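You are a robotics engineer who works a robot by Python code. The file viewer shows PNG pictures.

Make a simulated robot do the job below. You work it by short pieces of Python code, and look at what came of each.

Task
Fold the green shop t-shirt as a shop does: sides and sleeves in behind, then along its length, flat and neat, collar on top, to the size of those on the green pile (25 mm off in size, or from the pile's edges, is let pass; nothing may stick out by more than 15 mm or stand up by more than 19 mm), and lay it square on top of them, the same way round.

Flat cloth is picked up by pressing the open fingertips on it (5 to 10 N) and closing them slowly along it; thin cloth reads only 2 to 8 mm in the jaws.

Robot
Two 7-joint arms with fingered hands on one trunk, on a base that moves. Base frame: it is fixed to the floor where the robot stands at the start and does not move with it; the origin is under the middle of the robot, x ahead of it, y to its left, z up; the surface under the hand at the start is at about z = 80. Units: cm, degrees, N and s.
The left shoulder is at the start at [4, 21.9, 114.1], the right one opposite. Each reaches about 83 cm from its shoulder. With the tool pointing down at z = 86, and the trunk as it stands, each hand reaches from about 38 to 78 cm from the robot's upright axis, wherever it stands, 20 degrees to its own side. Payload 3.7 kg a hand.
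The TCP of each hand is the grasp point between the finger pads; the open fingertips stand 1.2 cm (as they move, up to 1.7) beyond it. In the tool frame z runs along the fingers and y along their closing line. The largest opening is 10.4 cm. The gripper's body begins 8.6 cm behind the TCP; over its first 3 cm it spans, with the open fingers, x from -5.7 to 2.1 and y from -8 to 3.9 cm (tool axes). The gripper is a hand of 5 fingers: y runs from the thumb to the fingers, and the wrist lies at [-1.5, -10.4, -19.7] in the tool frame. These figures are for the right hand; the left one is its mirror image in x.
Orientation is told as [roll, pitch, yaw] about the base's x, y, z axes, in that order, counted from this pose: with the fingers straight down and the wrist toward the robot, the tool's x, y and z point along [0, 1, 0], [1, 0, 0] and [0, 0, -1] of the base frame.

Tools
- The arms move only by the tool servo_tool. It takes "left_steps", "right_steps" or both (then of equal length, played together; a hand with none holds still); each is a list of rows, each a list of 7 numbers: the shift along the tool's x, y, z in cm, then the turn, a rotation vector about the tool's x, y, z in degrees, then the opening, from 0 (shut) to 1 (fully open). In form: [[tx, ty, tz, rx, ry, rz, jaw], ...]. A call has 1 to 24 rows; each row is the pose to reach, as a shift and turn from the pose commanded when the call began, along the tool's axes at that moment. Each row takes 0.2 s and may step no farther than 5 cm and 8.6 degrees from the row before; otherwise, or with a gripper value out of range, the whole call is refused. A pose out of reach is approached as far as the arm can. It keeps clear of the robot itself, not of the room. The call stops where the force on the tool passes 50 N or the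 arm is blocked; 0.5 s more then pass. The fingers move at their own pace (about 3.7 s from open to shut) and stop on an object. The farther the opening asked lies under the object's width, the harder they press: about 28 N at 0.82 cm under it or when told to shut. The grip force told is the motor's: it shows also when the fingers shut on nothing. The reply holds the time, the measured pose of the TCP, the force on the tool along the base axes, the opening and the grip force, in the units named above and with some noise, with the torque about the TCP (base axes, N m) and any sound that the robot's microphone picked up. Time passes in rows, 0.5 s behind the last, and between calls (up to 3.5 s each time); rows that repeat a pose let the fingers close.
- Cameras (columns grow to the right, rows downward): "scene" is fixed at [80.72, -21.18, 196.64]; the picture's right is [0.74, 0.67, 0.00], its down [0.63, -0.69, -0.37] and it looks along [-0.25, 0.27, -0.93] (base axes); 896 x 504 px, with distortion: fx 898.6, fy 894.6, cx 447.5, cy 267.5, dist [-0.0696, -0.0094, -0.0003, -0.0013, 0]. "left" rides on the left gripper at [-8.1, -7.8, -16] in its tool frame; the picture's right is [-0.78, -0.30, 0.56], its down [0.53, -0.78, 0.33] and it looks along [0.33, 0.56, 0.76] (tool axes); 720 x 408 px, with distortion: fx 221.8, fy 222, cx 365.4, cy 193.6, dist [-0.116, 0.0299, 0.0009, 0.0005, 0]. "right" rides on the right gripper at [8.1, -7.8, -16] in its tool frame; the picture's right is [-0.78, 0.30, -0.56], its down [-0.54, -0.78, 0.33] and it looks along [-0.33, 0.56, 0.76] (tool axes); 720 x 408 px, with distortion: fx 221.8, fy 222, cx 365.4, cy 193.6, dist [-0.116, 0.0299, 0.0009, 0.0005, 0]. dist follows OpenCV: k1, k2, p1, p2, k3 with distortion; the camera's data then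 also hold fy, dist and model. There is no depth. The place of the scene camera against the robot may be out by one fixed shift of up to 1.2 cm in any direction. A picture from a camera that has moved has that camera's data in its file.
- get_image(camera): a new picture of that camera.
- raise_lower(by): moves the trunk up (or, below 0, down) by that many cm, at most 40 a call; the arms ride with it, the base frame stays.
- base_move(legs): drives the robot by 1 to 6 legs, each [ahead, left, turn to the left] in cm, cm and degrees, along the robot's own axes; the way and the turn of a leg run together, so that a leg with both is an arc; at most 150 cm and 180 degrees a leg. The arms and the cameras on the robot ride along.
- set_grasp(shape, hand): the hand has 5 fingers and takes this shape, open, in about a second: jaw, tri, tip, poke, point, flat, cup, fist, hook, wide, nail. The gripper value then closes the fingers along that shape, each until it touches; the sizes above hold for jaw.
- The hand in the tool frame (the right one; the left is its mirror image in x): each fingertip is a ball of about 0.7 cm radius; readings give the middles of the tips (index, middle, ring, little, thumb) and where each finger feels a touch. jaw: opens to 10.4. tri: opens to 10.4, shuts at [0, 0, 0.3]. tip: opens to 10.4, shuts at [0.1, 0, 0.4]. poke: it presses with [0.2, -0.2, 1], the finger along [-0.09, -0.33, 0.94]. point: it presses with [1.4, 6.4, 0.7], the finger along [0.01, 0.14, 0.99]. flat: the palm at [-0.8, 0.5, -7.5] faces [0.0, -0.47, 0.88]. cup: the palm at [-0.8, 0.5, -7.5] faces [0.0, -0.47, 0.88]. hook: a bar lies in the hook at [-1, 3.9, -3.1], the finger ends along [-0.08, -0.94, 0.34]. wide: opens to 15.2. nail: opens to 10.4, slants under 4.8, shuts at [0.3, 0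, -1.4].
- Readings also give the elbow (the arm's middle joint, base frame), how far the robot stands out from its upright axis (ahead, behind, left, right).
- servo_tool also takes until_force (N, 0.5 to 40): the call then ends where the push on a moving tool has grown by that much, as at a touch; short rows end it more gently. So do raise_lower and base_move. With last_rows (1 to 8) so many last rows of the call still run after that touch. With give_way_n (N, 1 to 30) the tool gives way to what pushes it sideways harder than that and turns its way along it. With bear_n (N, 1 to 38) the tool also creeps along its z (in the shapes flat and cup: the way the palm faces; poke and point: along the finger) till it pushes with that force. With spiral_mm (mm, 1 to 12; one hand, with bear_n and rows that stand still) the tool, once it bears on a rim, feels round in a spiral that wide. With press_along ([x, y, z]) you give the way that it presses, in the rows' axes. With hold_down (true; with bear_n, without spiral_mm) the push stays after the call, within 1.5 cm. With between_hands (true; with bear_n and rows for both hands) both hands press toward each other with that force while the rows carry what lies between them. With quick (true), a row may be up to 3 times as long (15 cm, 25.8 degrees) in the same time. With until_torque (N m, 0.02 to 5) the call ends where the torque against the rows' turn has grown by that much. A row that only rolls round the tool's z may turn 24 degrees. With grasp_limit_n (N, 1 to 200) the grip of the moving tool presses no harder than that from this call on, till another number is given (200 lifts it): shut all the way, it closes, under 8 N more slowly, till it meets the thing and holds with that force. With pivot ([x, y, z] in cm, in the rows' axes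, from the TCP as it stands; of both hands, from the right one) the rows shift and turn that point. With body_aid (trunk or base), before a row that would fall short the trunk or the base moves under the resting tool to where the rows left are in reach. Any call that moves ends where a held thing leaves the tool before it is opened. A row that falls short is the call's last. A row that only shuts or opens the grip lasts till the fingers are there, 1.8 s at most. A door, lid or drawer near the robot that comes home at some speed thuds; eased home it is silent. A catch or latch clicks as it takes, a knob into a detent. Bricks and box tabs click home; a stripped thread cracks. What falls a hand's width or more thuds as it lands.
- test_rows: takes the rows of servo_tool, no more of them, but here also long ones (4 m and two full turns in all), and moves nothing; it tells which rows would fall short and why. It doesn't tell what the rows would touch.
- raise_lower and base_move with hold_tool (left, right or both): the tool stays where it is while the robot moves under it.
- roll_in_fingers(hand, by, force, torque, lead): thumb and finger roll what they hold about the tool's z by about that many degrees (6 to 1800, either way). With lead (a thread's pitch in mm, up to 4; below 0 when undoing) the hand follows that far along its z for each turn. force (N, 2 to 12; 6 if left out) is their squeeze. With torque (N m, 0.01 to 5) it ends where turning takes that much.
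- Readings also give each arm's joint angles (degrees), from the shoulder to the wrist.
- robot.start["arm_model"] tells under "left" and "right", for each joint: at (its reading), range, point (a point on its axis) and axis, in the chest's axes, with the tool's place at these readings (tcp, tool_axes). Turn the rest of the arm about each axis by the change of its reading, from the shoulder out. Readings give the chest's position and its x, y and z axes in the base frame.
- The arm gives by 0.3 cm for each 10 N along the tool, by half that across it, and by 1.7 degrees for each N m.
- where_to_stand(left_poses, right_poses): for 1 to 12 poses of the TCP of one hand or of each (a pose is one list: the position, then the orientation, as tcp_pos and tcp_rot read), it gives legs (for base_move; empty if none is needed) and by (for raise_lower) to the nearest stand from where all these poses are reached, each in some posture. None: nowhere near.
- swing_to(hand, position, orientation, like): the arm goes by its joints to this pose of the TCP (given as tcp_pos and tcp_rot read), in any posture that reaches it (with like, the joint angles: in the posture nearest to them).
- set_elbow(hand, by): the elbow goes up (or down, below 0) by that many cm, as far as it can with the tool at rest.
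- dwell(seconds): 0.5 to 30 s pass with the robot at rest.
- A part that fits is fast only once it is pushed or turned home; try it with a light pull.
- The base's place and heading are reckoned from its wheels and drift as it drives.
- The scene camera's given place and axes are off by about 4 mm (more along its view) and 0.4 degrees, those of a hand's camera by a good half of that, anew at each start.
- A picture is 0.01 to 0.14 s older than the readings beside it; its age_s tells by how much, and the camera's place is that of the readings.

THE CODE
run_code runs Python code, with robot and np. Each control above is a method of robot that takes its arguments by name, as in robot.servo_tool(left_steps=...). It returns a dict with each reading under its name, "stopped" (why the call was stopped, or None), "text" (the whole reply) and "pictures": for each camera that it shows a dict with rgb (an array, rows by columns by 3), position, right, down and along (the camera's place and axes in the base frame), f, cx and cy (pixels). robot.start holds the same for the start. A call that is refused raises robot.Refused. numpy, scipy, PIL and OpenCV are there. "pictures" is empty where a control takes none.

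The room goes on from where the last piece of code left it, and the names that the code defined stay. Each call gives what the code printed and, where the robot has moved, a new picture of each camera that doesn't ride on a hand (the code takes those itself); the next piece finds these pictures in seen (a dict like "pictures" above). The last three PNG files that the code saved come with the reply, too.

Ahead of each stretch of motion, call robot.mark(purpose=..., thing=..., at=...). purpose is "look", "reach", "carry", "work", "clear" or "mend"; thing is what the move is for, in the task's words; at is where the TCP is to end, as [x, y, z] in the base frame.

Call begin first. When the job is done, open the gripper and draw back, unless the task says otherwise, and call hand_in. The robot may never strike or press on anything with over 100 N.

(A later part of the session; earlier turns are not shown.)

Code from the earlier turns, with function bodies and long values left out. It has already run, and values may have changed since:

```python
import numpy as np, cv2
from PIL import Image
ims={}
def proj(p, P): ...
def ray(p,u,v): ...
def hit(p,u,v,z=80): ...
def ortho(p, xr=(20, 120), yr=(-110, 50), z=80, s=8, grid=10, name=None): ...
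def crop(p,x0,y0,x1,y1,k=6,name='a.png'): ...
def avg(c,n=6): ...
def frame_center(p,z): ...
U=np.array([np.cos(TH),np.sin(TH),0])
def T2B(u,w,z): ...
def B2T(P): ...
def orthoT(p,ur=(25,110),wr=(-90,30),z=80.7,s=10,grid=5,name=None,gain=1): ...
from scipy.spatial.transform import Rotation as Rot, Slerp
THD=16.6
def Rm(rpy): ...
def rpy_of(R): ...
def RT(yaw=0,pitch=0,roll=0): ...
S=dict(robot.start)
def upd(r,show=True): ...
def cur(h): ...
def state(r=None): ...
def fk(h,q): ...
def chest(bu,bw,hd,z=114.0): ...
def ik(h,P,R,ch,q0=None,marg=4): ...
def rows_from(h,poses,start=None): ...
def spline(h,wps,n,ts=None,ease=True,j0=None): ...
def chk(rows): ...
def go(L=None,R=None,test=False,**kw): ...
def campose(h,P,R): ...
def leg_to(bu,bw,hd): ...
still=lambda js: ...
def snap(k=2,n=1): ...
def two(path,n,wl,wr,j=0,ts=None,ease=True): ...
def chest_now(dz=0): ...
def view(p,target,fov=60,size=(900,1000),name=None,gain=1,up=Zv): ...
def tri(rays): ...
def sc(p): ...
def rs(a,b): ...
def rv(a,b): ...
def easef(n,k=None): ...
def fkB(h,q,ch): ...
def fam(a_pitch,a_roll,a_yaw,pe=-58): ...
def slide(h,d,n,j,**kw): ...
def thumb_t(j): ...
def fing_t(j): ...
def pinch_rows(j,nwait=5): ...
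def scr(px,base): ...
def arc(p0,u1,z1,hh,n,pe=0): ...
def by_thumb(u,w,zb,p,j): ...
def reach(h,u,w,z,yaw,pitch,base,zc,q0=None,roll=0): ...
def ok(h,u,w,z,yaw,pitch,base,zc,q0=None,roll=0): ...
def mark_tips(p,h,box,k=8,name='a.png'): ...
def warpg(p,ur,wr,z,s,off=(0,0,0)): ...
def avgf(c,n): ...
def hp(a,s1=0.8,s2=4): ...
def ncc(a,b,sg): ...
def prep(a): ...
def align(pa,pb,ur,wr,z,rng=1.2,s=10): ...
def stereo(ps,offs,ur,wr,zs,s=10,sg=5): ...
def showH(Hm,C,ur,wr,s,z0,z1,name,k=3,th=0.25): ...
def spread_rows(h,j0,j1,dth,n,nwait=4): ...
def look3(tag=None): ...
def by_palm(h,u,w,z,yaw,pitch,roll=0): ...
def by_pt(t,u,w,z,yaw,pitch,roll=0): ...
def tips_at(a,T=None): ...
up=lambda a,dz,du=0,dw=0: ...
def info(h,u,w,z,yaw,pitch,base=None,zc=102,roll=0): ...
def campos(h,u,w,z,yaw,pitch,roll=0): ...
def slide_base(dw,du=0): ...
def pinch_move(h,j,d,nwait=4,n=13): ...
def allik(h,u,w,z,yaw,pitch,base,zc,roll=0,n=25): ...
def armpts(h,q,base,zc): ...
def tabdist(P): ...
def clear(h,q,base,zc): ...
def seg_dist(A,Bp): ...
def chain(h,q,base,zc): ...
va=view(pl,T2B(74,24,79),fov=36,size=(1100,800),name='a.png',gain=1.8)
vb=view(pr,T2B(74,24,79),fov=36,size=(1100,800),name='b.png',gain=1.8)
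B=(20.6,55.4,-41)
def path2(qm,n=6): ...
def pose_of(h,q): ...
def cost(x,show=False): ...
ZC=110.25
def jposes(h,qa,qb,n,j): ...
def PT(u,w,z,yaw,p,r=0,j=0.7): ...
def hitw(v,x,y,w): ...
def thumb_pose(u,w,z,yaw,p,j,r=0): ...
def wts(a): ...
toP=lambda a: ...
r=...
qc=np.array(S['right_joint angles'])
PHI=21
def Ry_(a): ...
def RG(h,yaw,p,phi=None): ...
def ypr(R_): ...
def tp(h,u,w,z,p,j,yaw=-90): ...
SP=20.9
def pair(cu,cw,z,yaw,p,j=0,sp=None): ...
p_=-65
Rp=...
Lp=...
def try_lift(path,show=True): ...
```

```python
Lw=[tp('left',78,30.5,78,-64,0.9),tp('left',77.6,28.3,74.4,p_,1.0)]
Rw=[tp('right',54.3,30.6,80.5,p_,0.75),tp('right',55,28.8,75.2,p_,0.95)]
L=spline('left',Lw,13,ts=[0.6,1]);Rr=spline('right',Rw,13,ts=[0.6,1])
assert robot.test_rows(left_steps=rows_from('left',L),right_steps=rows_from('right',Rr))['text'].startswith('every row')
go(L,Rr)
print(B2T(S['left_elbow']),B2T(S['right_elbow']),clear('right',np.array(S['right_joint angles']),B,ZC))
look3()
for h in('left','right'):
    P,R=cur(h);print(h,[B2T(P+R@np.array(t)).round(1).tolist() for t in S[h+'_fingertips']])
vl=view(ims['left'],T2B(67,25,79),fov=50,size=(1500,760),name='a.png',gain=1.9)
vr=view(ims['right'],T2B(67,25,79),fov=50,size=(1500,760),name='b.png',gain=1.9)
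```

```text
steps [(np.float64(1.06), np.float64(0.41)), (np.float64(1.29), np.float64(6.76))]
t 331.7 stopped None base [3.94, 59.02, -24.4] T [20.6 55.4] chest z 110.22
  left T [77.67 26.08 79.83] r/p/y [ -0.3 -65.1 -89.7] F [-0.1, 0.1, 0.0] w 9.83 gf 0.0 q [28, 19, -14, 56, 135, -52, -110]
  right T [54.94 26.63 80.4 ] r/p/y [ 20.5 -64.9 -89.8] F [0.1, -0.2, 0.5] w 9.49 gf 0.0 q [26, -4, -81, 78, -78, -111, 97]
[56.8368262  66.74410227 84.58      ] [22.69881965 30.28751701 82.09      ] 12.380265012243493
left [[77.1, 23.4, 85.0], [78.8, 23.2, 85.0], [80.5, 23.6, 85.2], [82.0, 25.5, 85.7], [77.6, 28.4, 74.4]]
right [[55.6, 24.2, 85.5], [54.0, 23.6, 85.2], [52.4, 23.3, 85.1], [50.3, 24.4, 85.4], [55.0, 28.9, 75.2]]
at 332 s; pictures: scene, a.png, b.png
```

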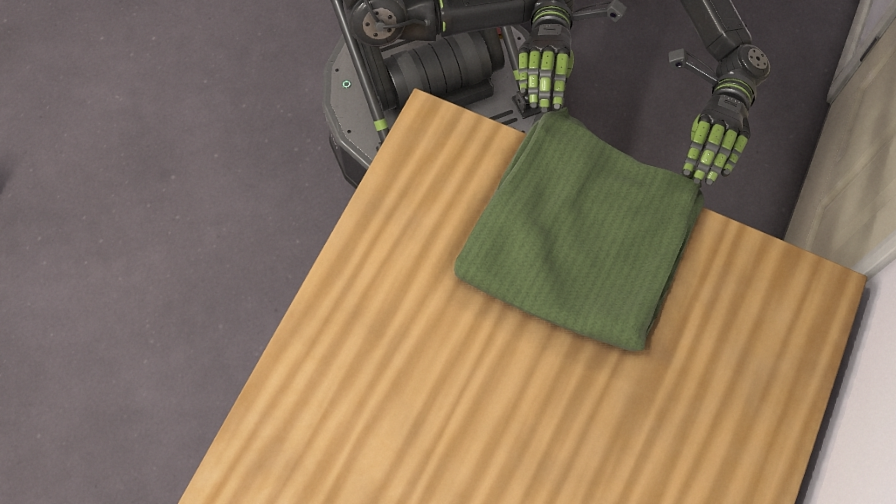

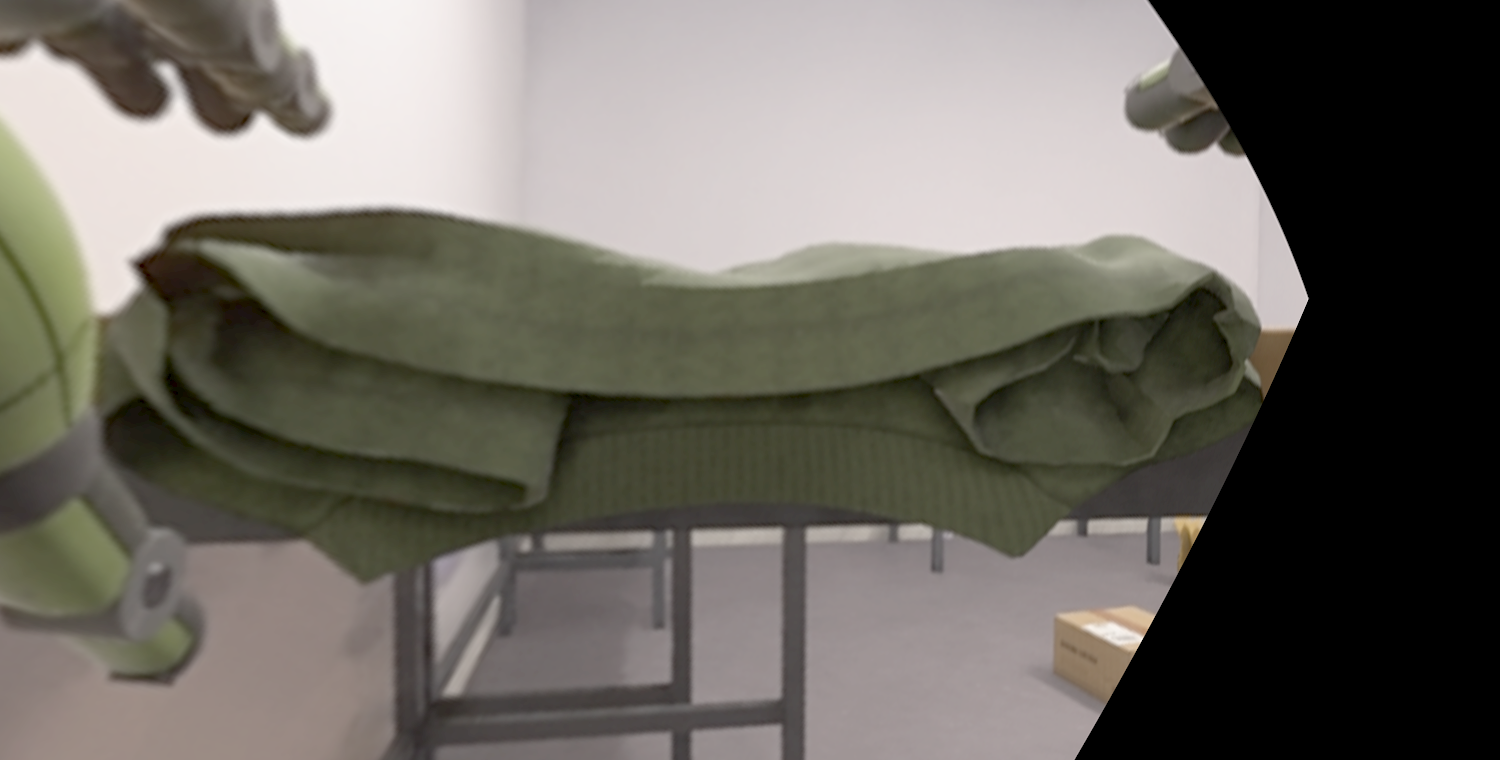

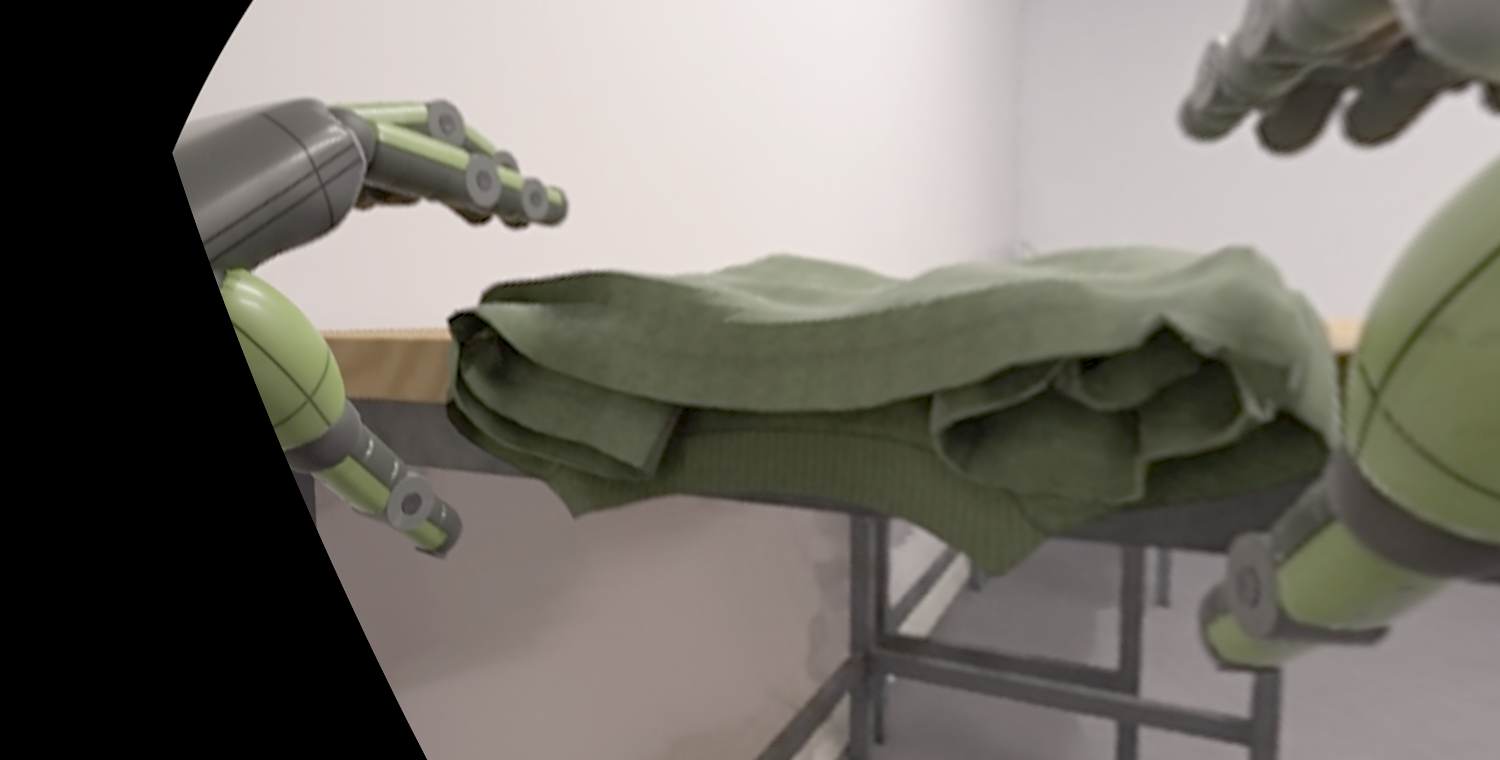

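```python
def T3(a,b,A=None,Bv=None):
    A=A or vl;Bv=Bv or vr
    P,e=tri([(A['position'],ray(A,*a)),(Bv['position'],ray(Bv,*b))]);return B2T(P).round(1),round(e,2)
for nm,a,b in [('far collar tip',(365,583),(575,518)),('near collar tip',(1017,558),(995,577)),('flap corner',(543,503),(652,477)),('far collar/shoulder',(305,540),(543,480)),('near collar/shoulder',(1068,515),(1043,540)),('hem near peak',(1212,272),(1165,314)),('hem far corner',(133,263),(447,320)),('near flap low',(1150,461),(1143,495)),('left thumb joint',(157,583),(411,503)),('left index tip',(303,108),(551,205)),('right index tip',(1150,103),(1210,110))]: print(nm,*T3(a,b))
for x,y in[(445,535),(411,503),(360,410),(300,470),(400,460),(440,497),(350,510)]:
    d=ray(vr,x,y);t=(77.6-vr['position']@U)/(d@U);print('thumb',x,y,B2T(vr['position']+t*d).round(1))
print('table',hitw(vl,1280,328,22.2),hitw(vl,1275,395,22.2),hitw(vr,400,337,22.2),hitw(vr,400,400,22.2),hitw(vr,1345,352,22.2))
print('near corner',hitw(vr,1330,455,25.5),hitw(vr,1240,492,25.7),hitw(vr,1150,508,25.7), 'far',hitw(vl,110,455,25),hitw(vl,200,505,25),hitw(vl,260,528,25))
print(B2T(vl['position']),B2T(vr['position']))
```

```text
far collar tip [77.1 20.2 73. ] 0.25
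near collar tip [60.1 24.7 74.3] 0.17
flap corner [72.  22.4 75.5] 0.25
far collar/shoulder [78.6 20.3 74.4] 0.18
near collar/shoulder [58.9 25.  75.5] 0.14
hem near peak [56.5 26.9 81.2] 0.3
hem far corner [81.1 23.  81.2] 0.56
near flap low [56.8 25.  76.8] 0.12
left thumb joint [79.  26.5 74.8] 0.29
left index tip [78.3 20.2 85.7] 0.57
right index tip [55.7 23.2 86.1] 0.36
thumb 445 535 [77.6 26.5 73.5]
thumb 411 503 [77.6 27.8 74.9]
thumb 360 410 [77.6 29.5 78.1]
thumb 300 470 [77.6 31.5 76.6]
thumb 400 460 [77.6 28.2 76.4]
thumb 440 497 [77.6 26.6 74.9]
thumb 350 510 [77.6 30.  75.2]
table [50.7 22.2 80.4] [50.9 22.2 78.4] [84.3 22.2 79.9] [84.5 22.2 77.3] [52.5 22.2 80. ]
near corner [53.3 25.5 78. ] [54.9 25.7 77.1] [56.6 25.7 76.5] far [80.7 25.  77.5] [79.  25.  76.4] [77.8 25.  75.8]
[69.67191619 43.9575829  79.55      ] [56.77799378 45.96488576 80.9       ]
at 332 s; pictures: none, as the robot has not moved
```

```python
Lw=[tp('left',77.9,26.3,73.6,p_,1.0),tp('left',78.0,22.6,73.5,p_,1.0),tp('left',77.9,23.6,75.2,p_,0.82),tp('left',77.8,24.3,77.3,p_,0.6),tp('left',77.7,24.1,79.2,p_,0.4),tp('left',77.7,23.5,80.4,p_,0.28)]
Rw=[tp('right',55.7,26.6,74.3,p_,0.97),tp('right',56.3,22.9,74.2,p_,0.97),tp('right',56.3,23.8,75.7,p_,0.8),tp('right',56.4,24.4,77.6,p_,0.58),tp('right',56.4,24.1,79.3,p_,0.4),tp('right',56.5,23.4,80.4,p_,0.28)]
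ts=[0.11,0.3,0.48,0.68,0.87,1]
L=spline('left',Lw,23,ts=ts);Rr=spline('right',Rw,23,ts=ts)
t=robot.test_rows(left_steps=rows_from('left',L),right_steps=rows_from('right',Rr))['text'];print(t[:300])
print(info('left',*Lw[1][:5],B,ZC))
if t.startswith('every row'):
    go(L,Rr)
    look3()
    for h in('left','right'):
        P,R=cur(h);print(h,[B2T(P+R@np.array(t)).round(1).tolist() for t in S[h+'_fingertips']])
    vl=view(ims['left'],T2B(67,25,80),fov=50,size=(1600,700),name='a.png',gain=1.9)
    vr=view(ims['right'],T2B(67,25,80),fov=50,size=(1600,700),name='b.png',gain=1.9)
    orthoT(ims['scene'],(45,90),(-15,38),z=81.5,s=18,name='c.png',gain=1.3)
```

```text
every row is in reach
left fingertips at the last pose, as now bent (base frame): [[68.1, 41.2, 87.6], [69.8, 41.6, 87.7], [71.3, 42.4, 87.9], [72.2, 44.5, 88.5], [67.3, 46.2, 77.1]]
right fingertips at the last pose, as now bent (base frame): [[48.8, 35.7, 87.5], [47.5, 34.7, 87.2], [46.0, 34.0, 87
[38, 12, -14, 39, 135, -56, -117] e0.00 el[58, 60, 87] d58.8
steps [(np.float64(1.23), np.float64(0.07)), (np.float64(1.26), np.float64(0.15))]
t 336.9 stopped None base [3.94, 59.02, -24.4] T [20.6 55.4] chest z 110.25
  left T [77.58 22.82 82.53] r/p/y [ -0.4 -65.  -89.6] F [-0.1, -0.1, -0.6] w 2.0 gf 2.7 q [32, 18, -16, 57, 134, -48, -107]
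  right T [56.34 22.72 82.49] r/p/y [ 21.9 -65.1 -90.9] F [-0.1, -0.1, 0.1] w 2.94 gf 0.1 q [27, -1, -74, 81, -79, -104, 96]
left [[76.9, 22.0, 83.6], [78.6, 21.9, 83.7], [80.4, 22.3, 83.6], [81.9, 23.4, 84.2], [77.5, 23.3, 81.4]]
right [[57.1, 21.7, 84.3], [55.4, 21.1, 84.1], [53.8, 20.9, 84.1], [52.0, 21.4, 84.4], [56.4, 23.3, 80.4]]
at 337 s; pictures: scene, a.png, b.png, c.png
```

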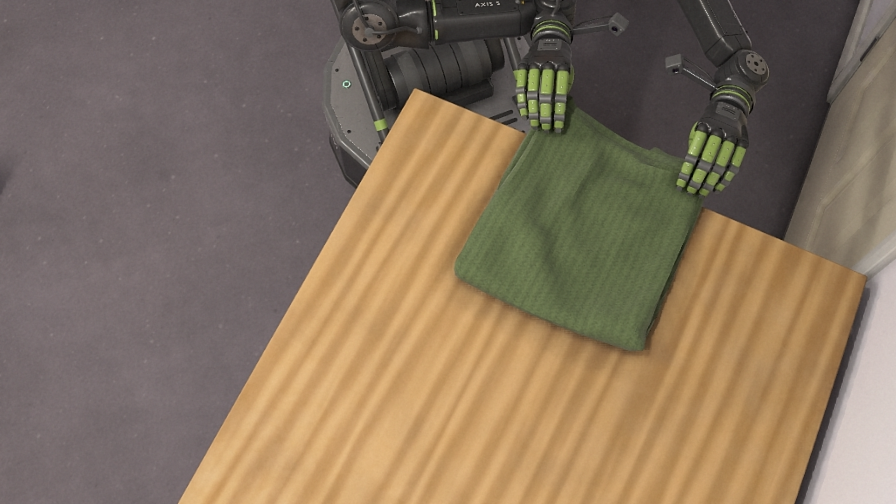

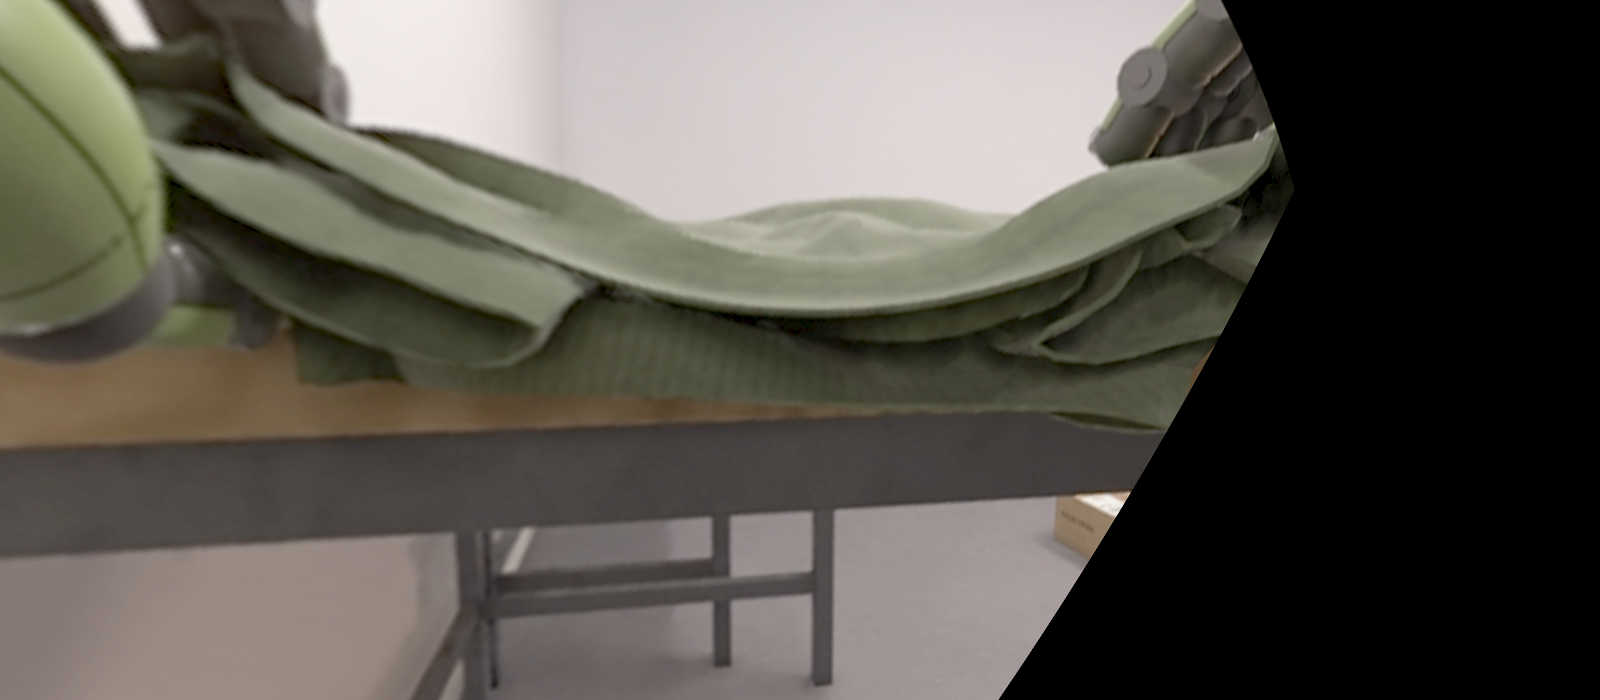

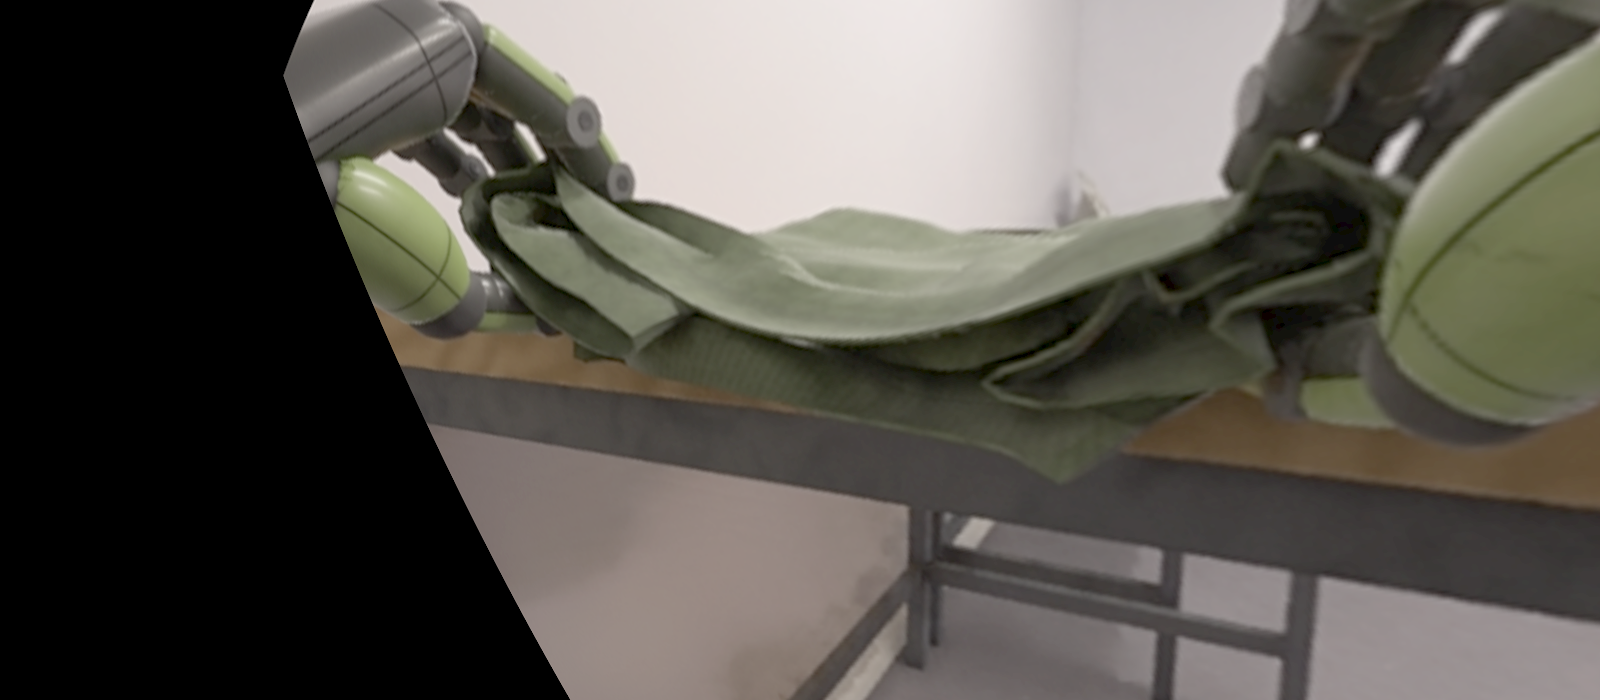

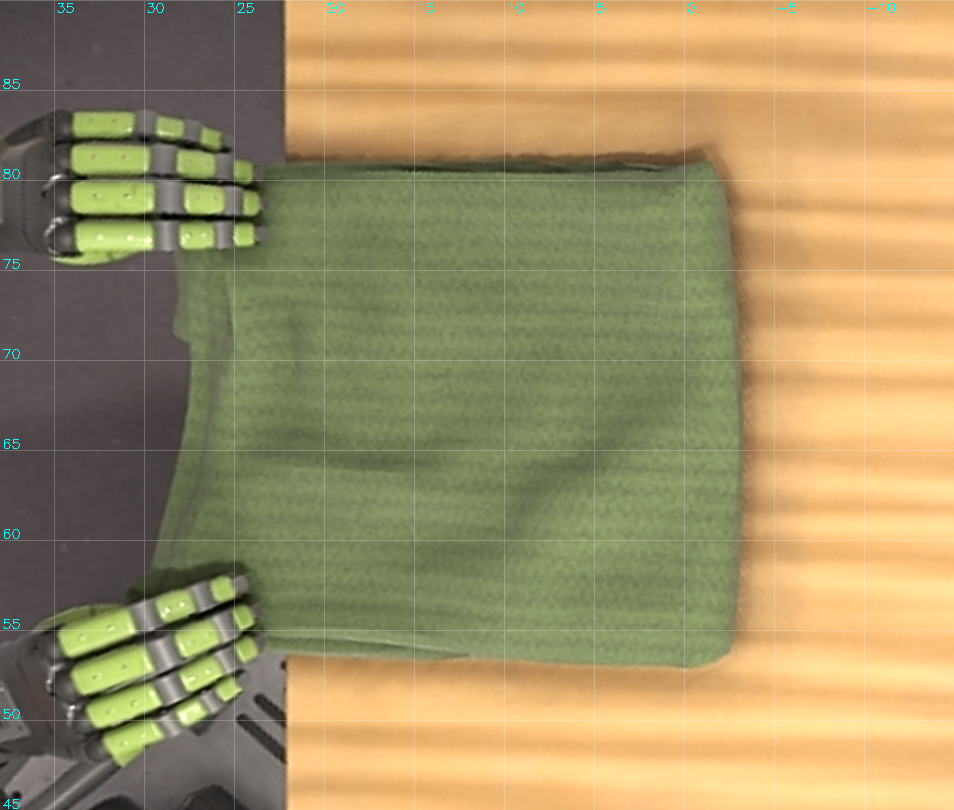

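```python
ims['left']=avgf('left',14);ims['right']=avgf('right',14)
a=view(ims['left'],T2B(76.5,24.5,81),fov=26,size=(1000,800),gain=2.4)['rgb']
b=view(ims['right'],T2B(77,25,81.5),fov=20,size=(1000,800),gain=2.4)['rgb']
Image.fromarray(np.hstack([a,b])).save('a.png')
view(ims['right'],T2B(57,25,81),fov=32,size=(1100,800),gain=2.4,name='b.png')
print(r['text'][:0],S.get('left_touch'))
```

```text
[[-1.04, 1.53, 1.24], None, None, None, None]
at 337 s; pictures: a.png, b.png
```

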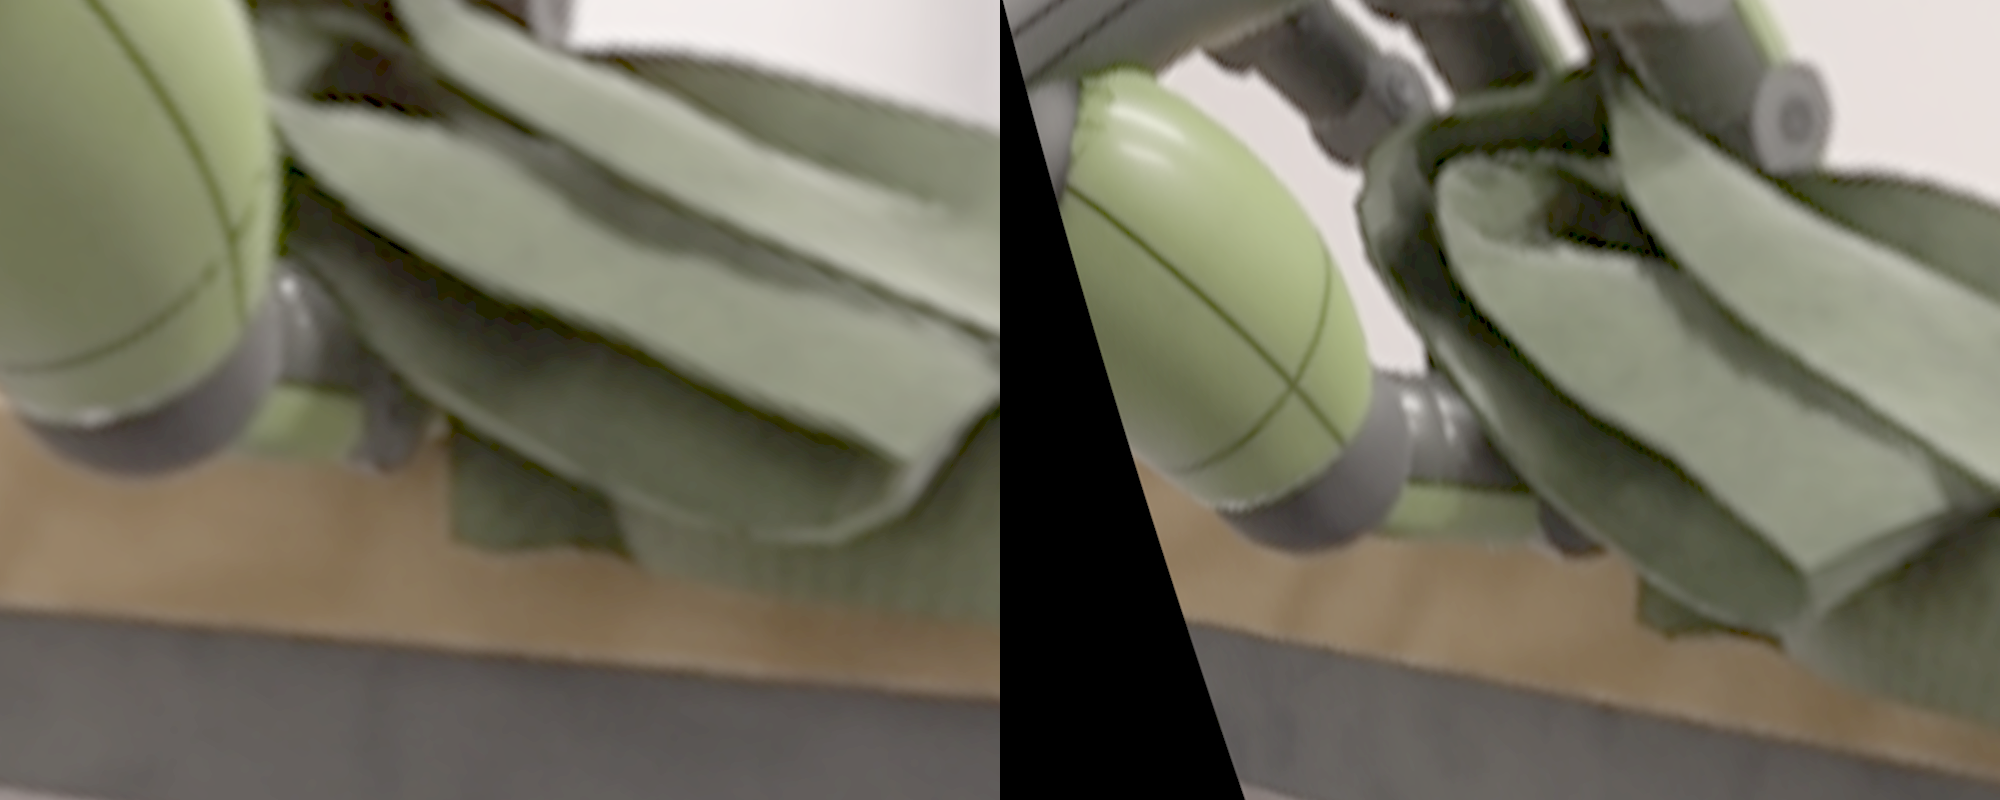

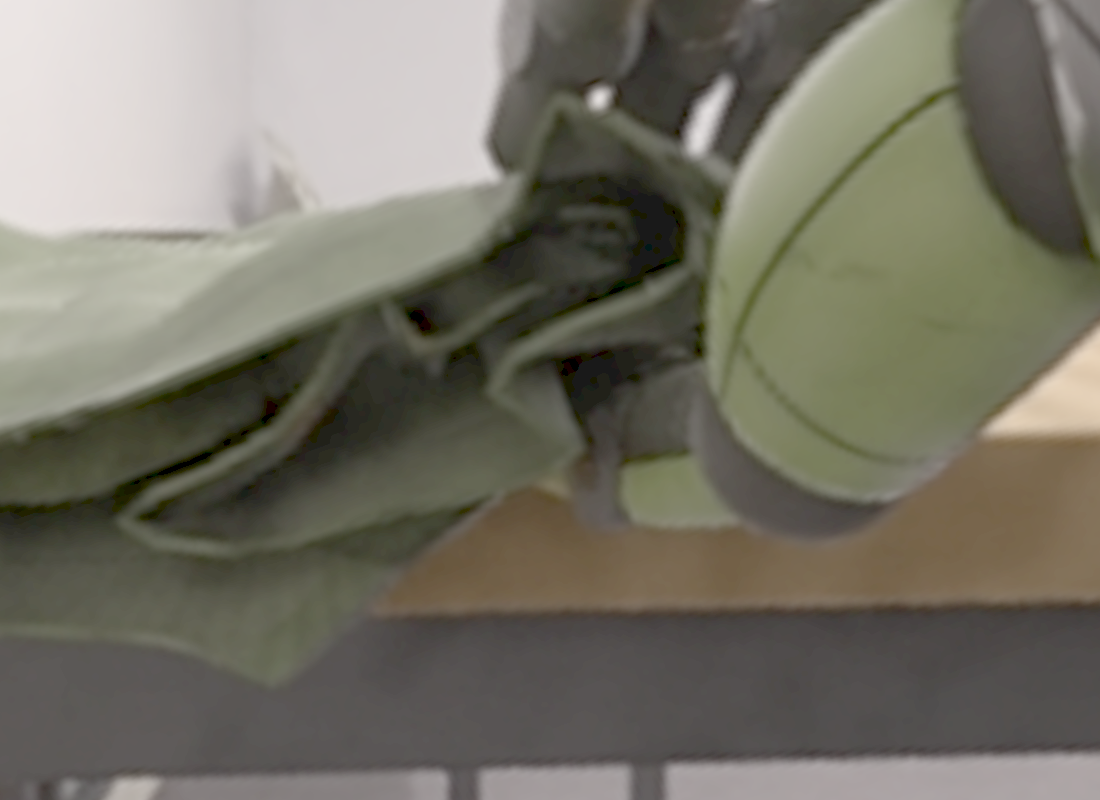

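```python
robot.mark(purpose='mend',thing='green t-shirt: unroll its far shoulder on the thumb',at=[float(x) for x in T2B(77.6,25.5,83.4)])
Lw=[tp('left',77.6,23.9,80.5,p_,0.42),tp('left',77.6,26.6,80.6,p_,0.45)]
L=spline('left',Lw,9,ts=[0.4,1])
go(L,None)
def lookL():
    ims['left']=avgf('left',10);ims['right']=avgf('right',10)
    for h in('left','right'):
        P,R=cur(h);print(h,[B2T(P+R@np.array(t)).round(1).tolist() for t in S[h+'_fingertips']])
    global va,vb
    va=view(ims['left'],T2B(76.5,25.5,80),fov=32,size=(1000,800),gain=2.4)
    vb=view(ims['right'],T2B(77,26,80),fov=24,size=(1000,800),gain=2.4)
    Image.fromarray(np.hstack([va['rgb'],vb['rgb']])).save('a.png')
lookL()
```

```text
steps [(np.float64(0.83), np.float64(0.07))]
t 340.1 stopped None base [3.94, 59.02, -24.4] T [20.6 55.4] chest z 110.24
  left T [77.69 25.5  83.53] r/p/y [  0.4 -64.8 -90.5] F [0.1, -0.3, -0.4] w 4.63 gf 0.0 q [28, 22, -15, 64, 134, -47, -104]
  right T [56.35 22.71 82.49] r/p/y [ 21.9 -65.1 -91. ] F [0.0, -0.2, 0.4] w 2.89 gf 0.0 q [27, -1, -74, 81, -79, -104, 96]
left [[77.1, 23.8, 86.1], [78.8, 23.8, 86.0], [80.5, 24.2, 86.3], [82.0, 25.2, 87.0], [77.7, 26.5, 80.6]]
right [[57.1, 21.7, 84.3], [55.4, 21.1, 84.1], [53.8, 20.9, 84.1], [52.0, 21.4, 84.4], [56.4, 23.5, 80.3]]
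at 340 s; pictures: scene, a.png
```

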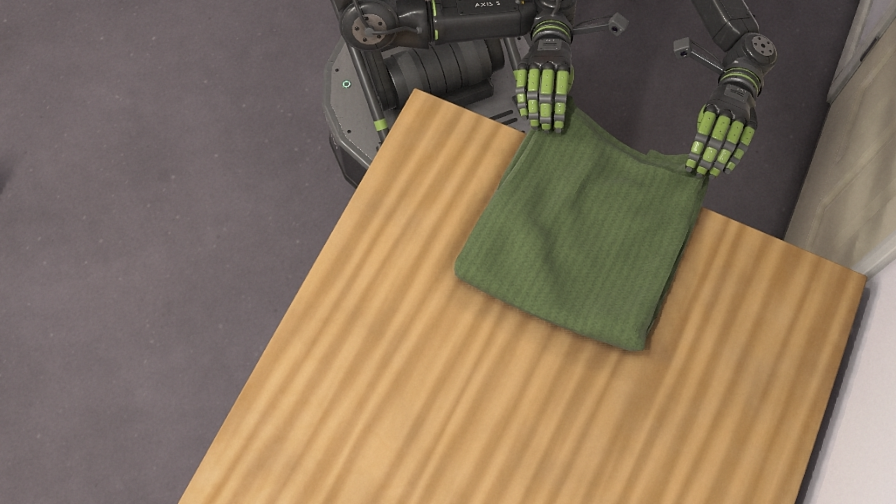

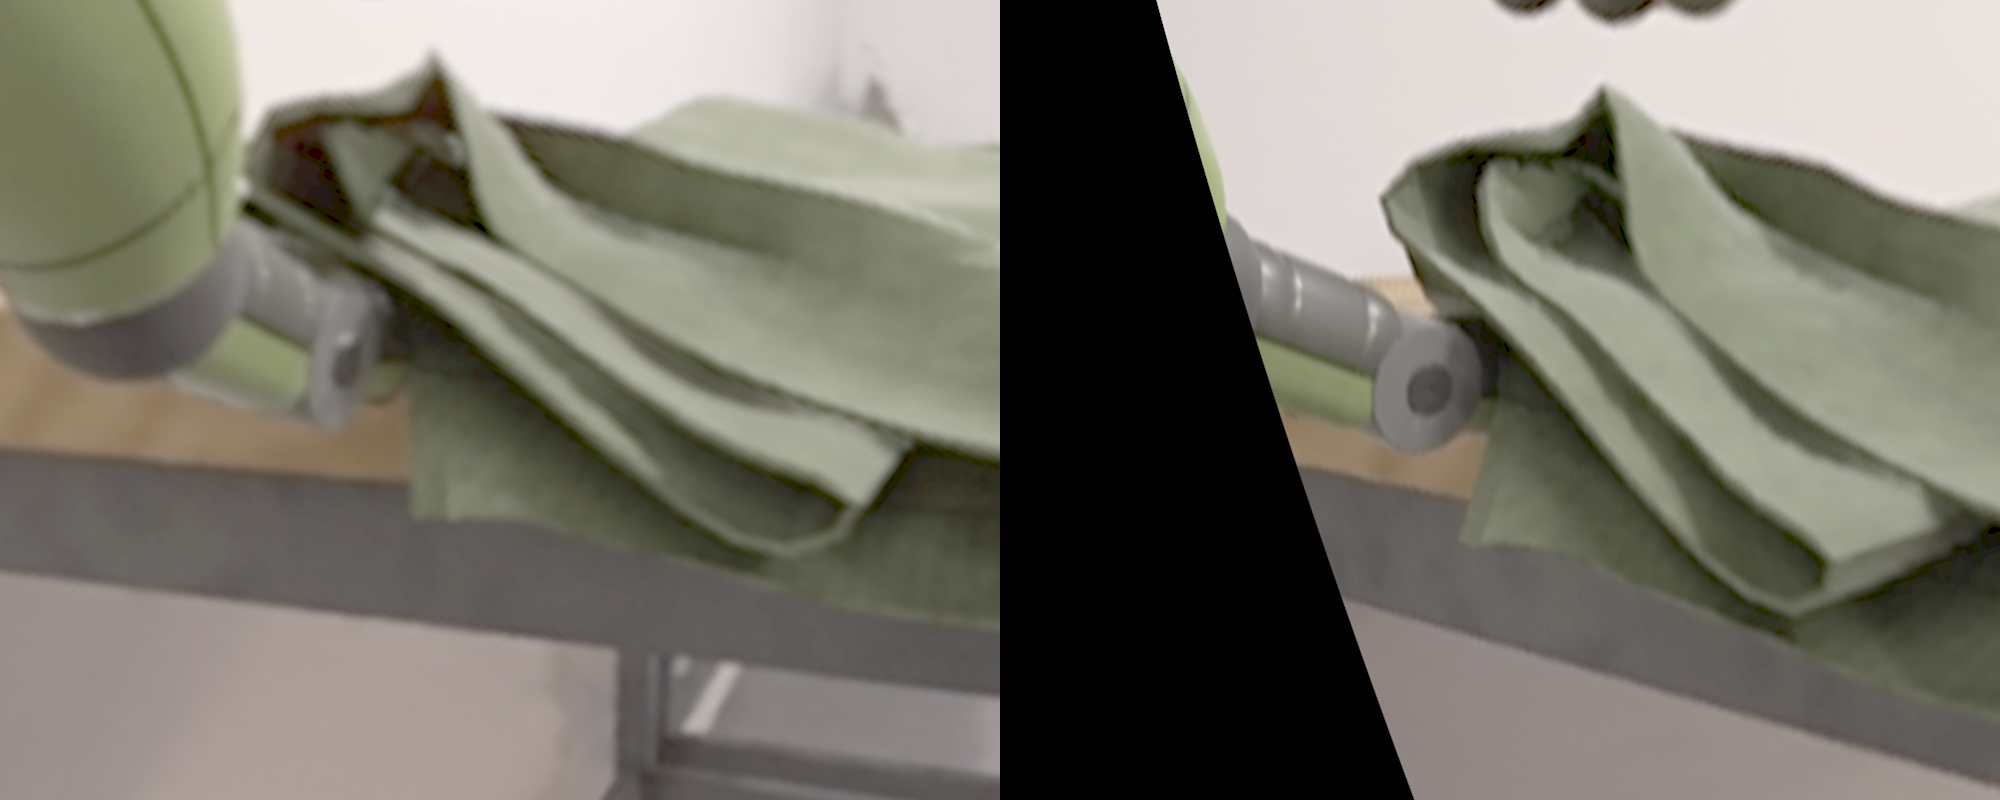

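```python
P,R=cur('left');tipsL=[P+R@np.array(t) for t in S['left_fingertips']]
vbig=view(ims['right'],T2B(77,26,82),fov=30,size=(1100,1000),gain=2.2);vbig2=view(ims['left'],T2B(77,26,82),fov=42,size=(900,1000),gain=2.2)
out=[]
for v in(vbig2,vbig):
    im=v['rgb'].copy()
    for t in tipsL:
        uv=proj(v,t);cv2.circle(im,(int(uv[0]),int(uv[1])),int(0.7*v['f']/np.linalg.norm(t-v['position'])),(255,0,0),1)
    out.append(im)
Image.fromarray(np.hstack(out)).save('a.png')
orthoT(sc(avgf('scene',6)),(66,88),(16,36),z=82.5,s=40,grid=2,name='b.png',gain=1.4)
```

```text
at 340 s; pictures: a.png, b.png
```

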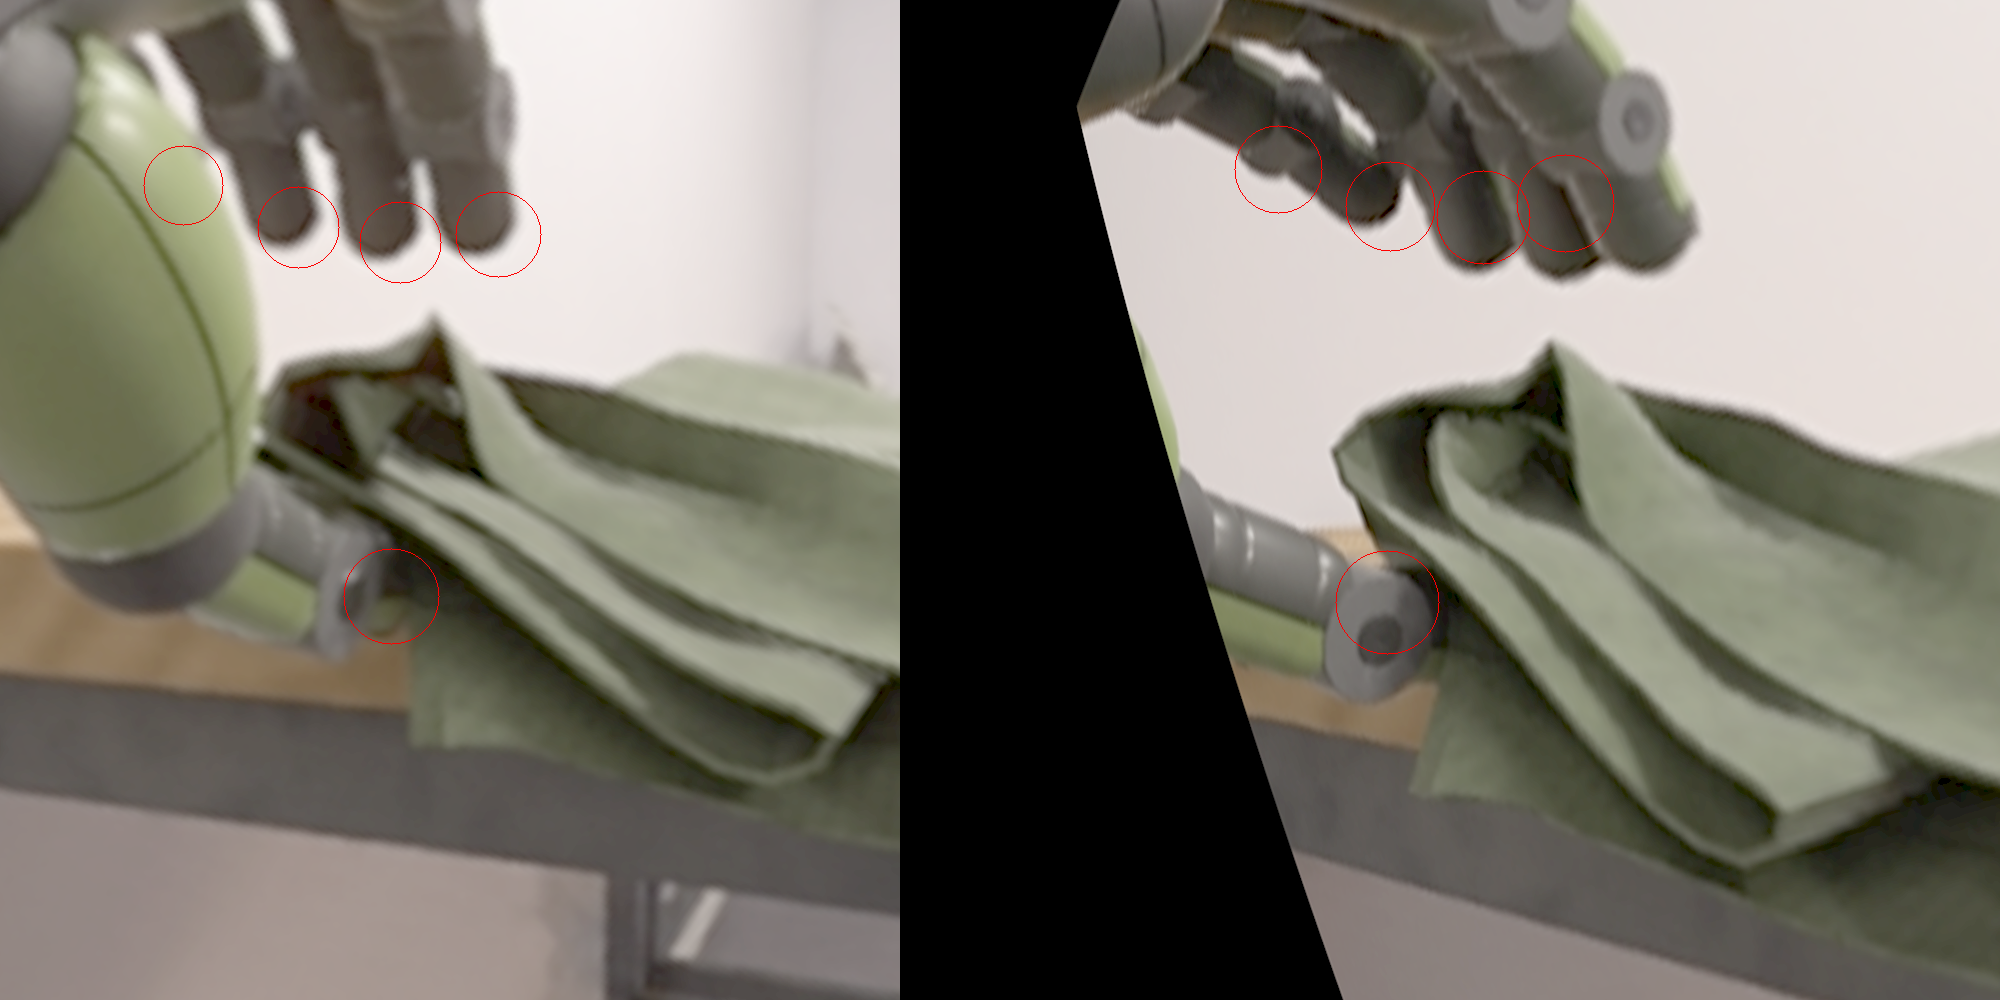

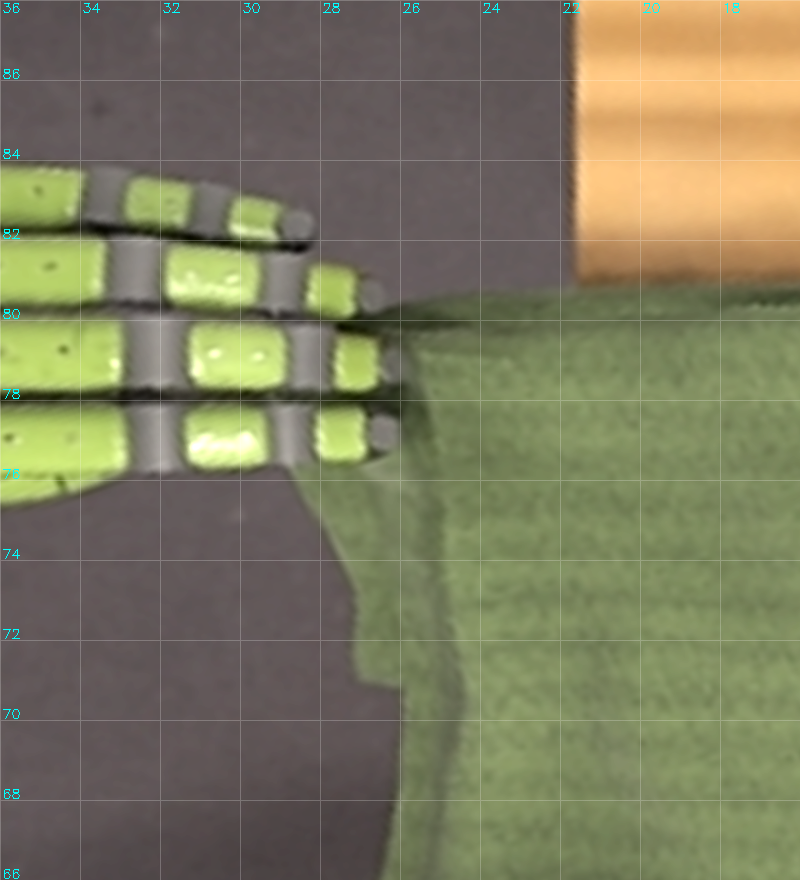

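```python
ref=[((476,212),(746,228),0),((378,220),(665,240),1),((281,210),(578,230),2)]
dl=np.mean([proj(vbig2,tipsL[i])-np.array(a) for a,b,i in ref],0);dr=np.mean([proj(vbig,tipsL[i])-np.array(b) for a,b,i in ref],0);print(dl,dr)
for nm,a,b in [('hem peak',(436,313),(652,340)),('collar tip',(411,746),(511,793)),('flap corner',(840,737),(875,812)),('flap low',(770,782),(845,866)),('thumb knob',(352,598),(480,641)),('flap outer corner',(255,428),(435,452)),('hem mid',(485,478),(685,520))]:
    print(nm,*T3(np.array(a)+dl,np.array(b)+dr,vbig2,vbig))
```

```text
[20.69483149 20.80738514] [-83.2608543  -23.53304977]
hem peak [77.  25.6 84.4] 0.01
collar tip [76.1 28.7 78.8] 0.0
flap corner [71.1 27.8 79.2] 0.01
flap low [71.9 27.3 78.5] 0.01
thumb knob [77.  28.5 80.6] 0.01
flap outer corner [78.7 28.  82.9] 0.09
hem mid [76.2 25.8 82. ] 0.02
at 340 s; pictures: none, as the robot has not moved
```

```python
robot.mark(purpose='reach',thing='green t-shirt: far corner of its collar end',at=[float(x) for x in T2B(77.8,23.6,82)])
L=spline('left',[tp('left',78.1,24.0,80.9,p_,0.36)],7)
go(L,None)
lookL()
```

```text
steps [(np.float64(0.49), np.float64(0.06))]
t 342.0 stopped None base [3.94, 59.02, -24.4] T [20.6 55.4] chest z 110.24
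  left T [78.04 23.16 83.39] r/p/y [  0.5 -64.8 -90.5] F [-0.1, -0.1, -0.2] w 3.87 gf 0.1 q [32, 19, -16, 58, 133, -48, -105]
  right T [56.34 22.72 82.5 ] r/p/y [ 21.9 -65.1 -91. ] F [0.0, -0.1, 0.2] w 2.89 gf 0.1 q [27, -1, -74, 81, -79, -104, 96]
left [[77.4, 21.7, 85.6], [79.1, 21.8, 85.6], [80.8, 22.0, 85.8], [82.3, 23.0, 86.6], [78.1, 24.0, 80.8]]
right [[57.1, 21.7, 84.3], [55.4, 21.1, 84.1], [53.8, 20.9, 84.1], [51.9, 21.4, 84.4], [56.4, 23.5, 80.3]]
at 342 s; pictures: scene, a.png
```

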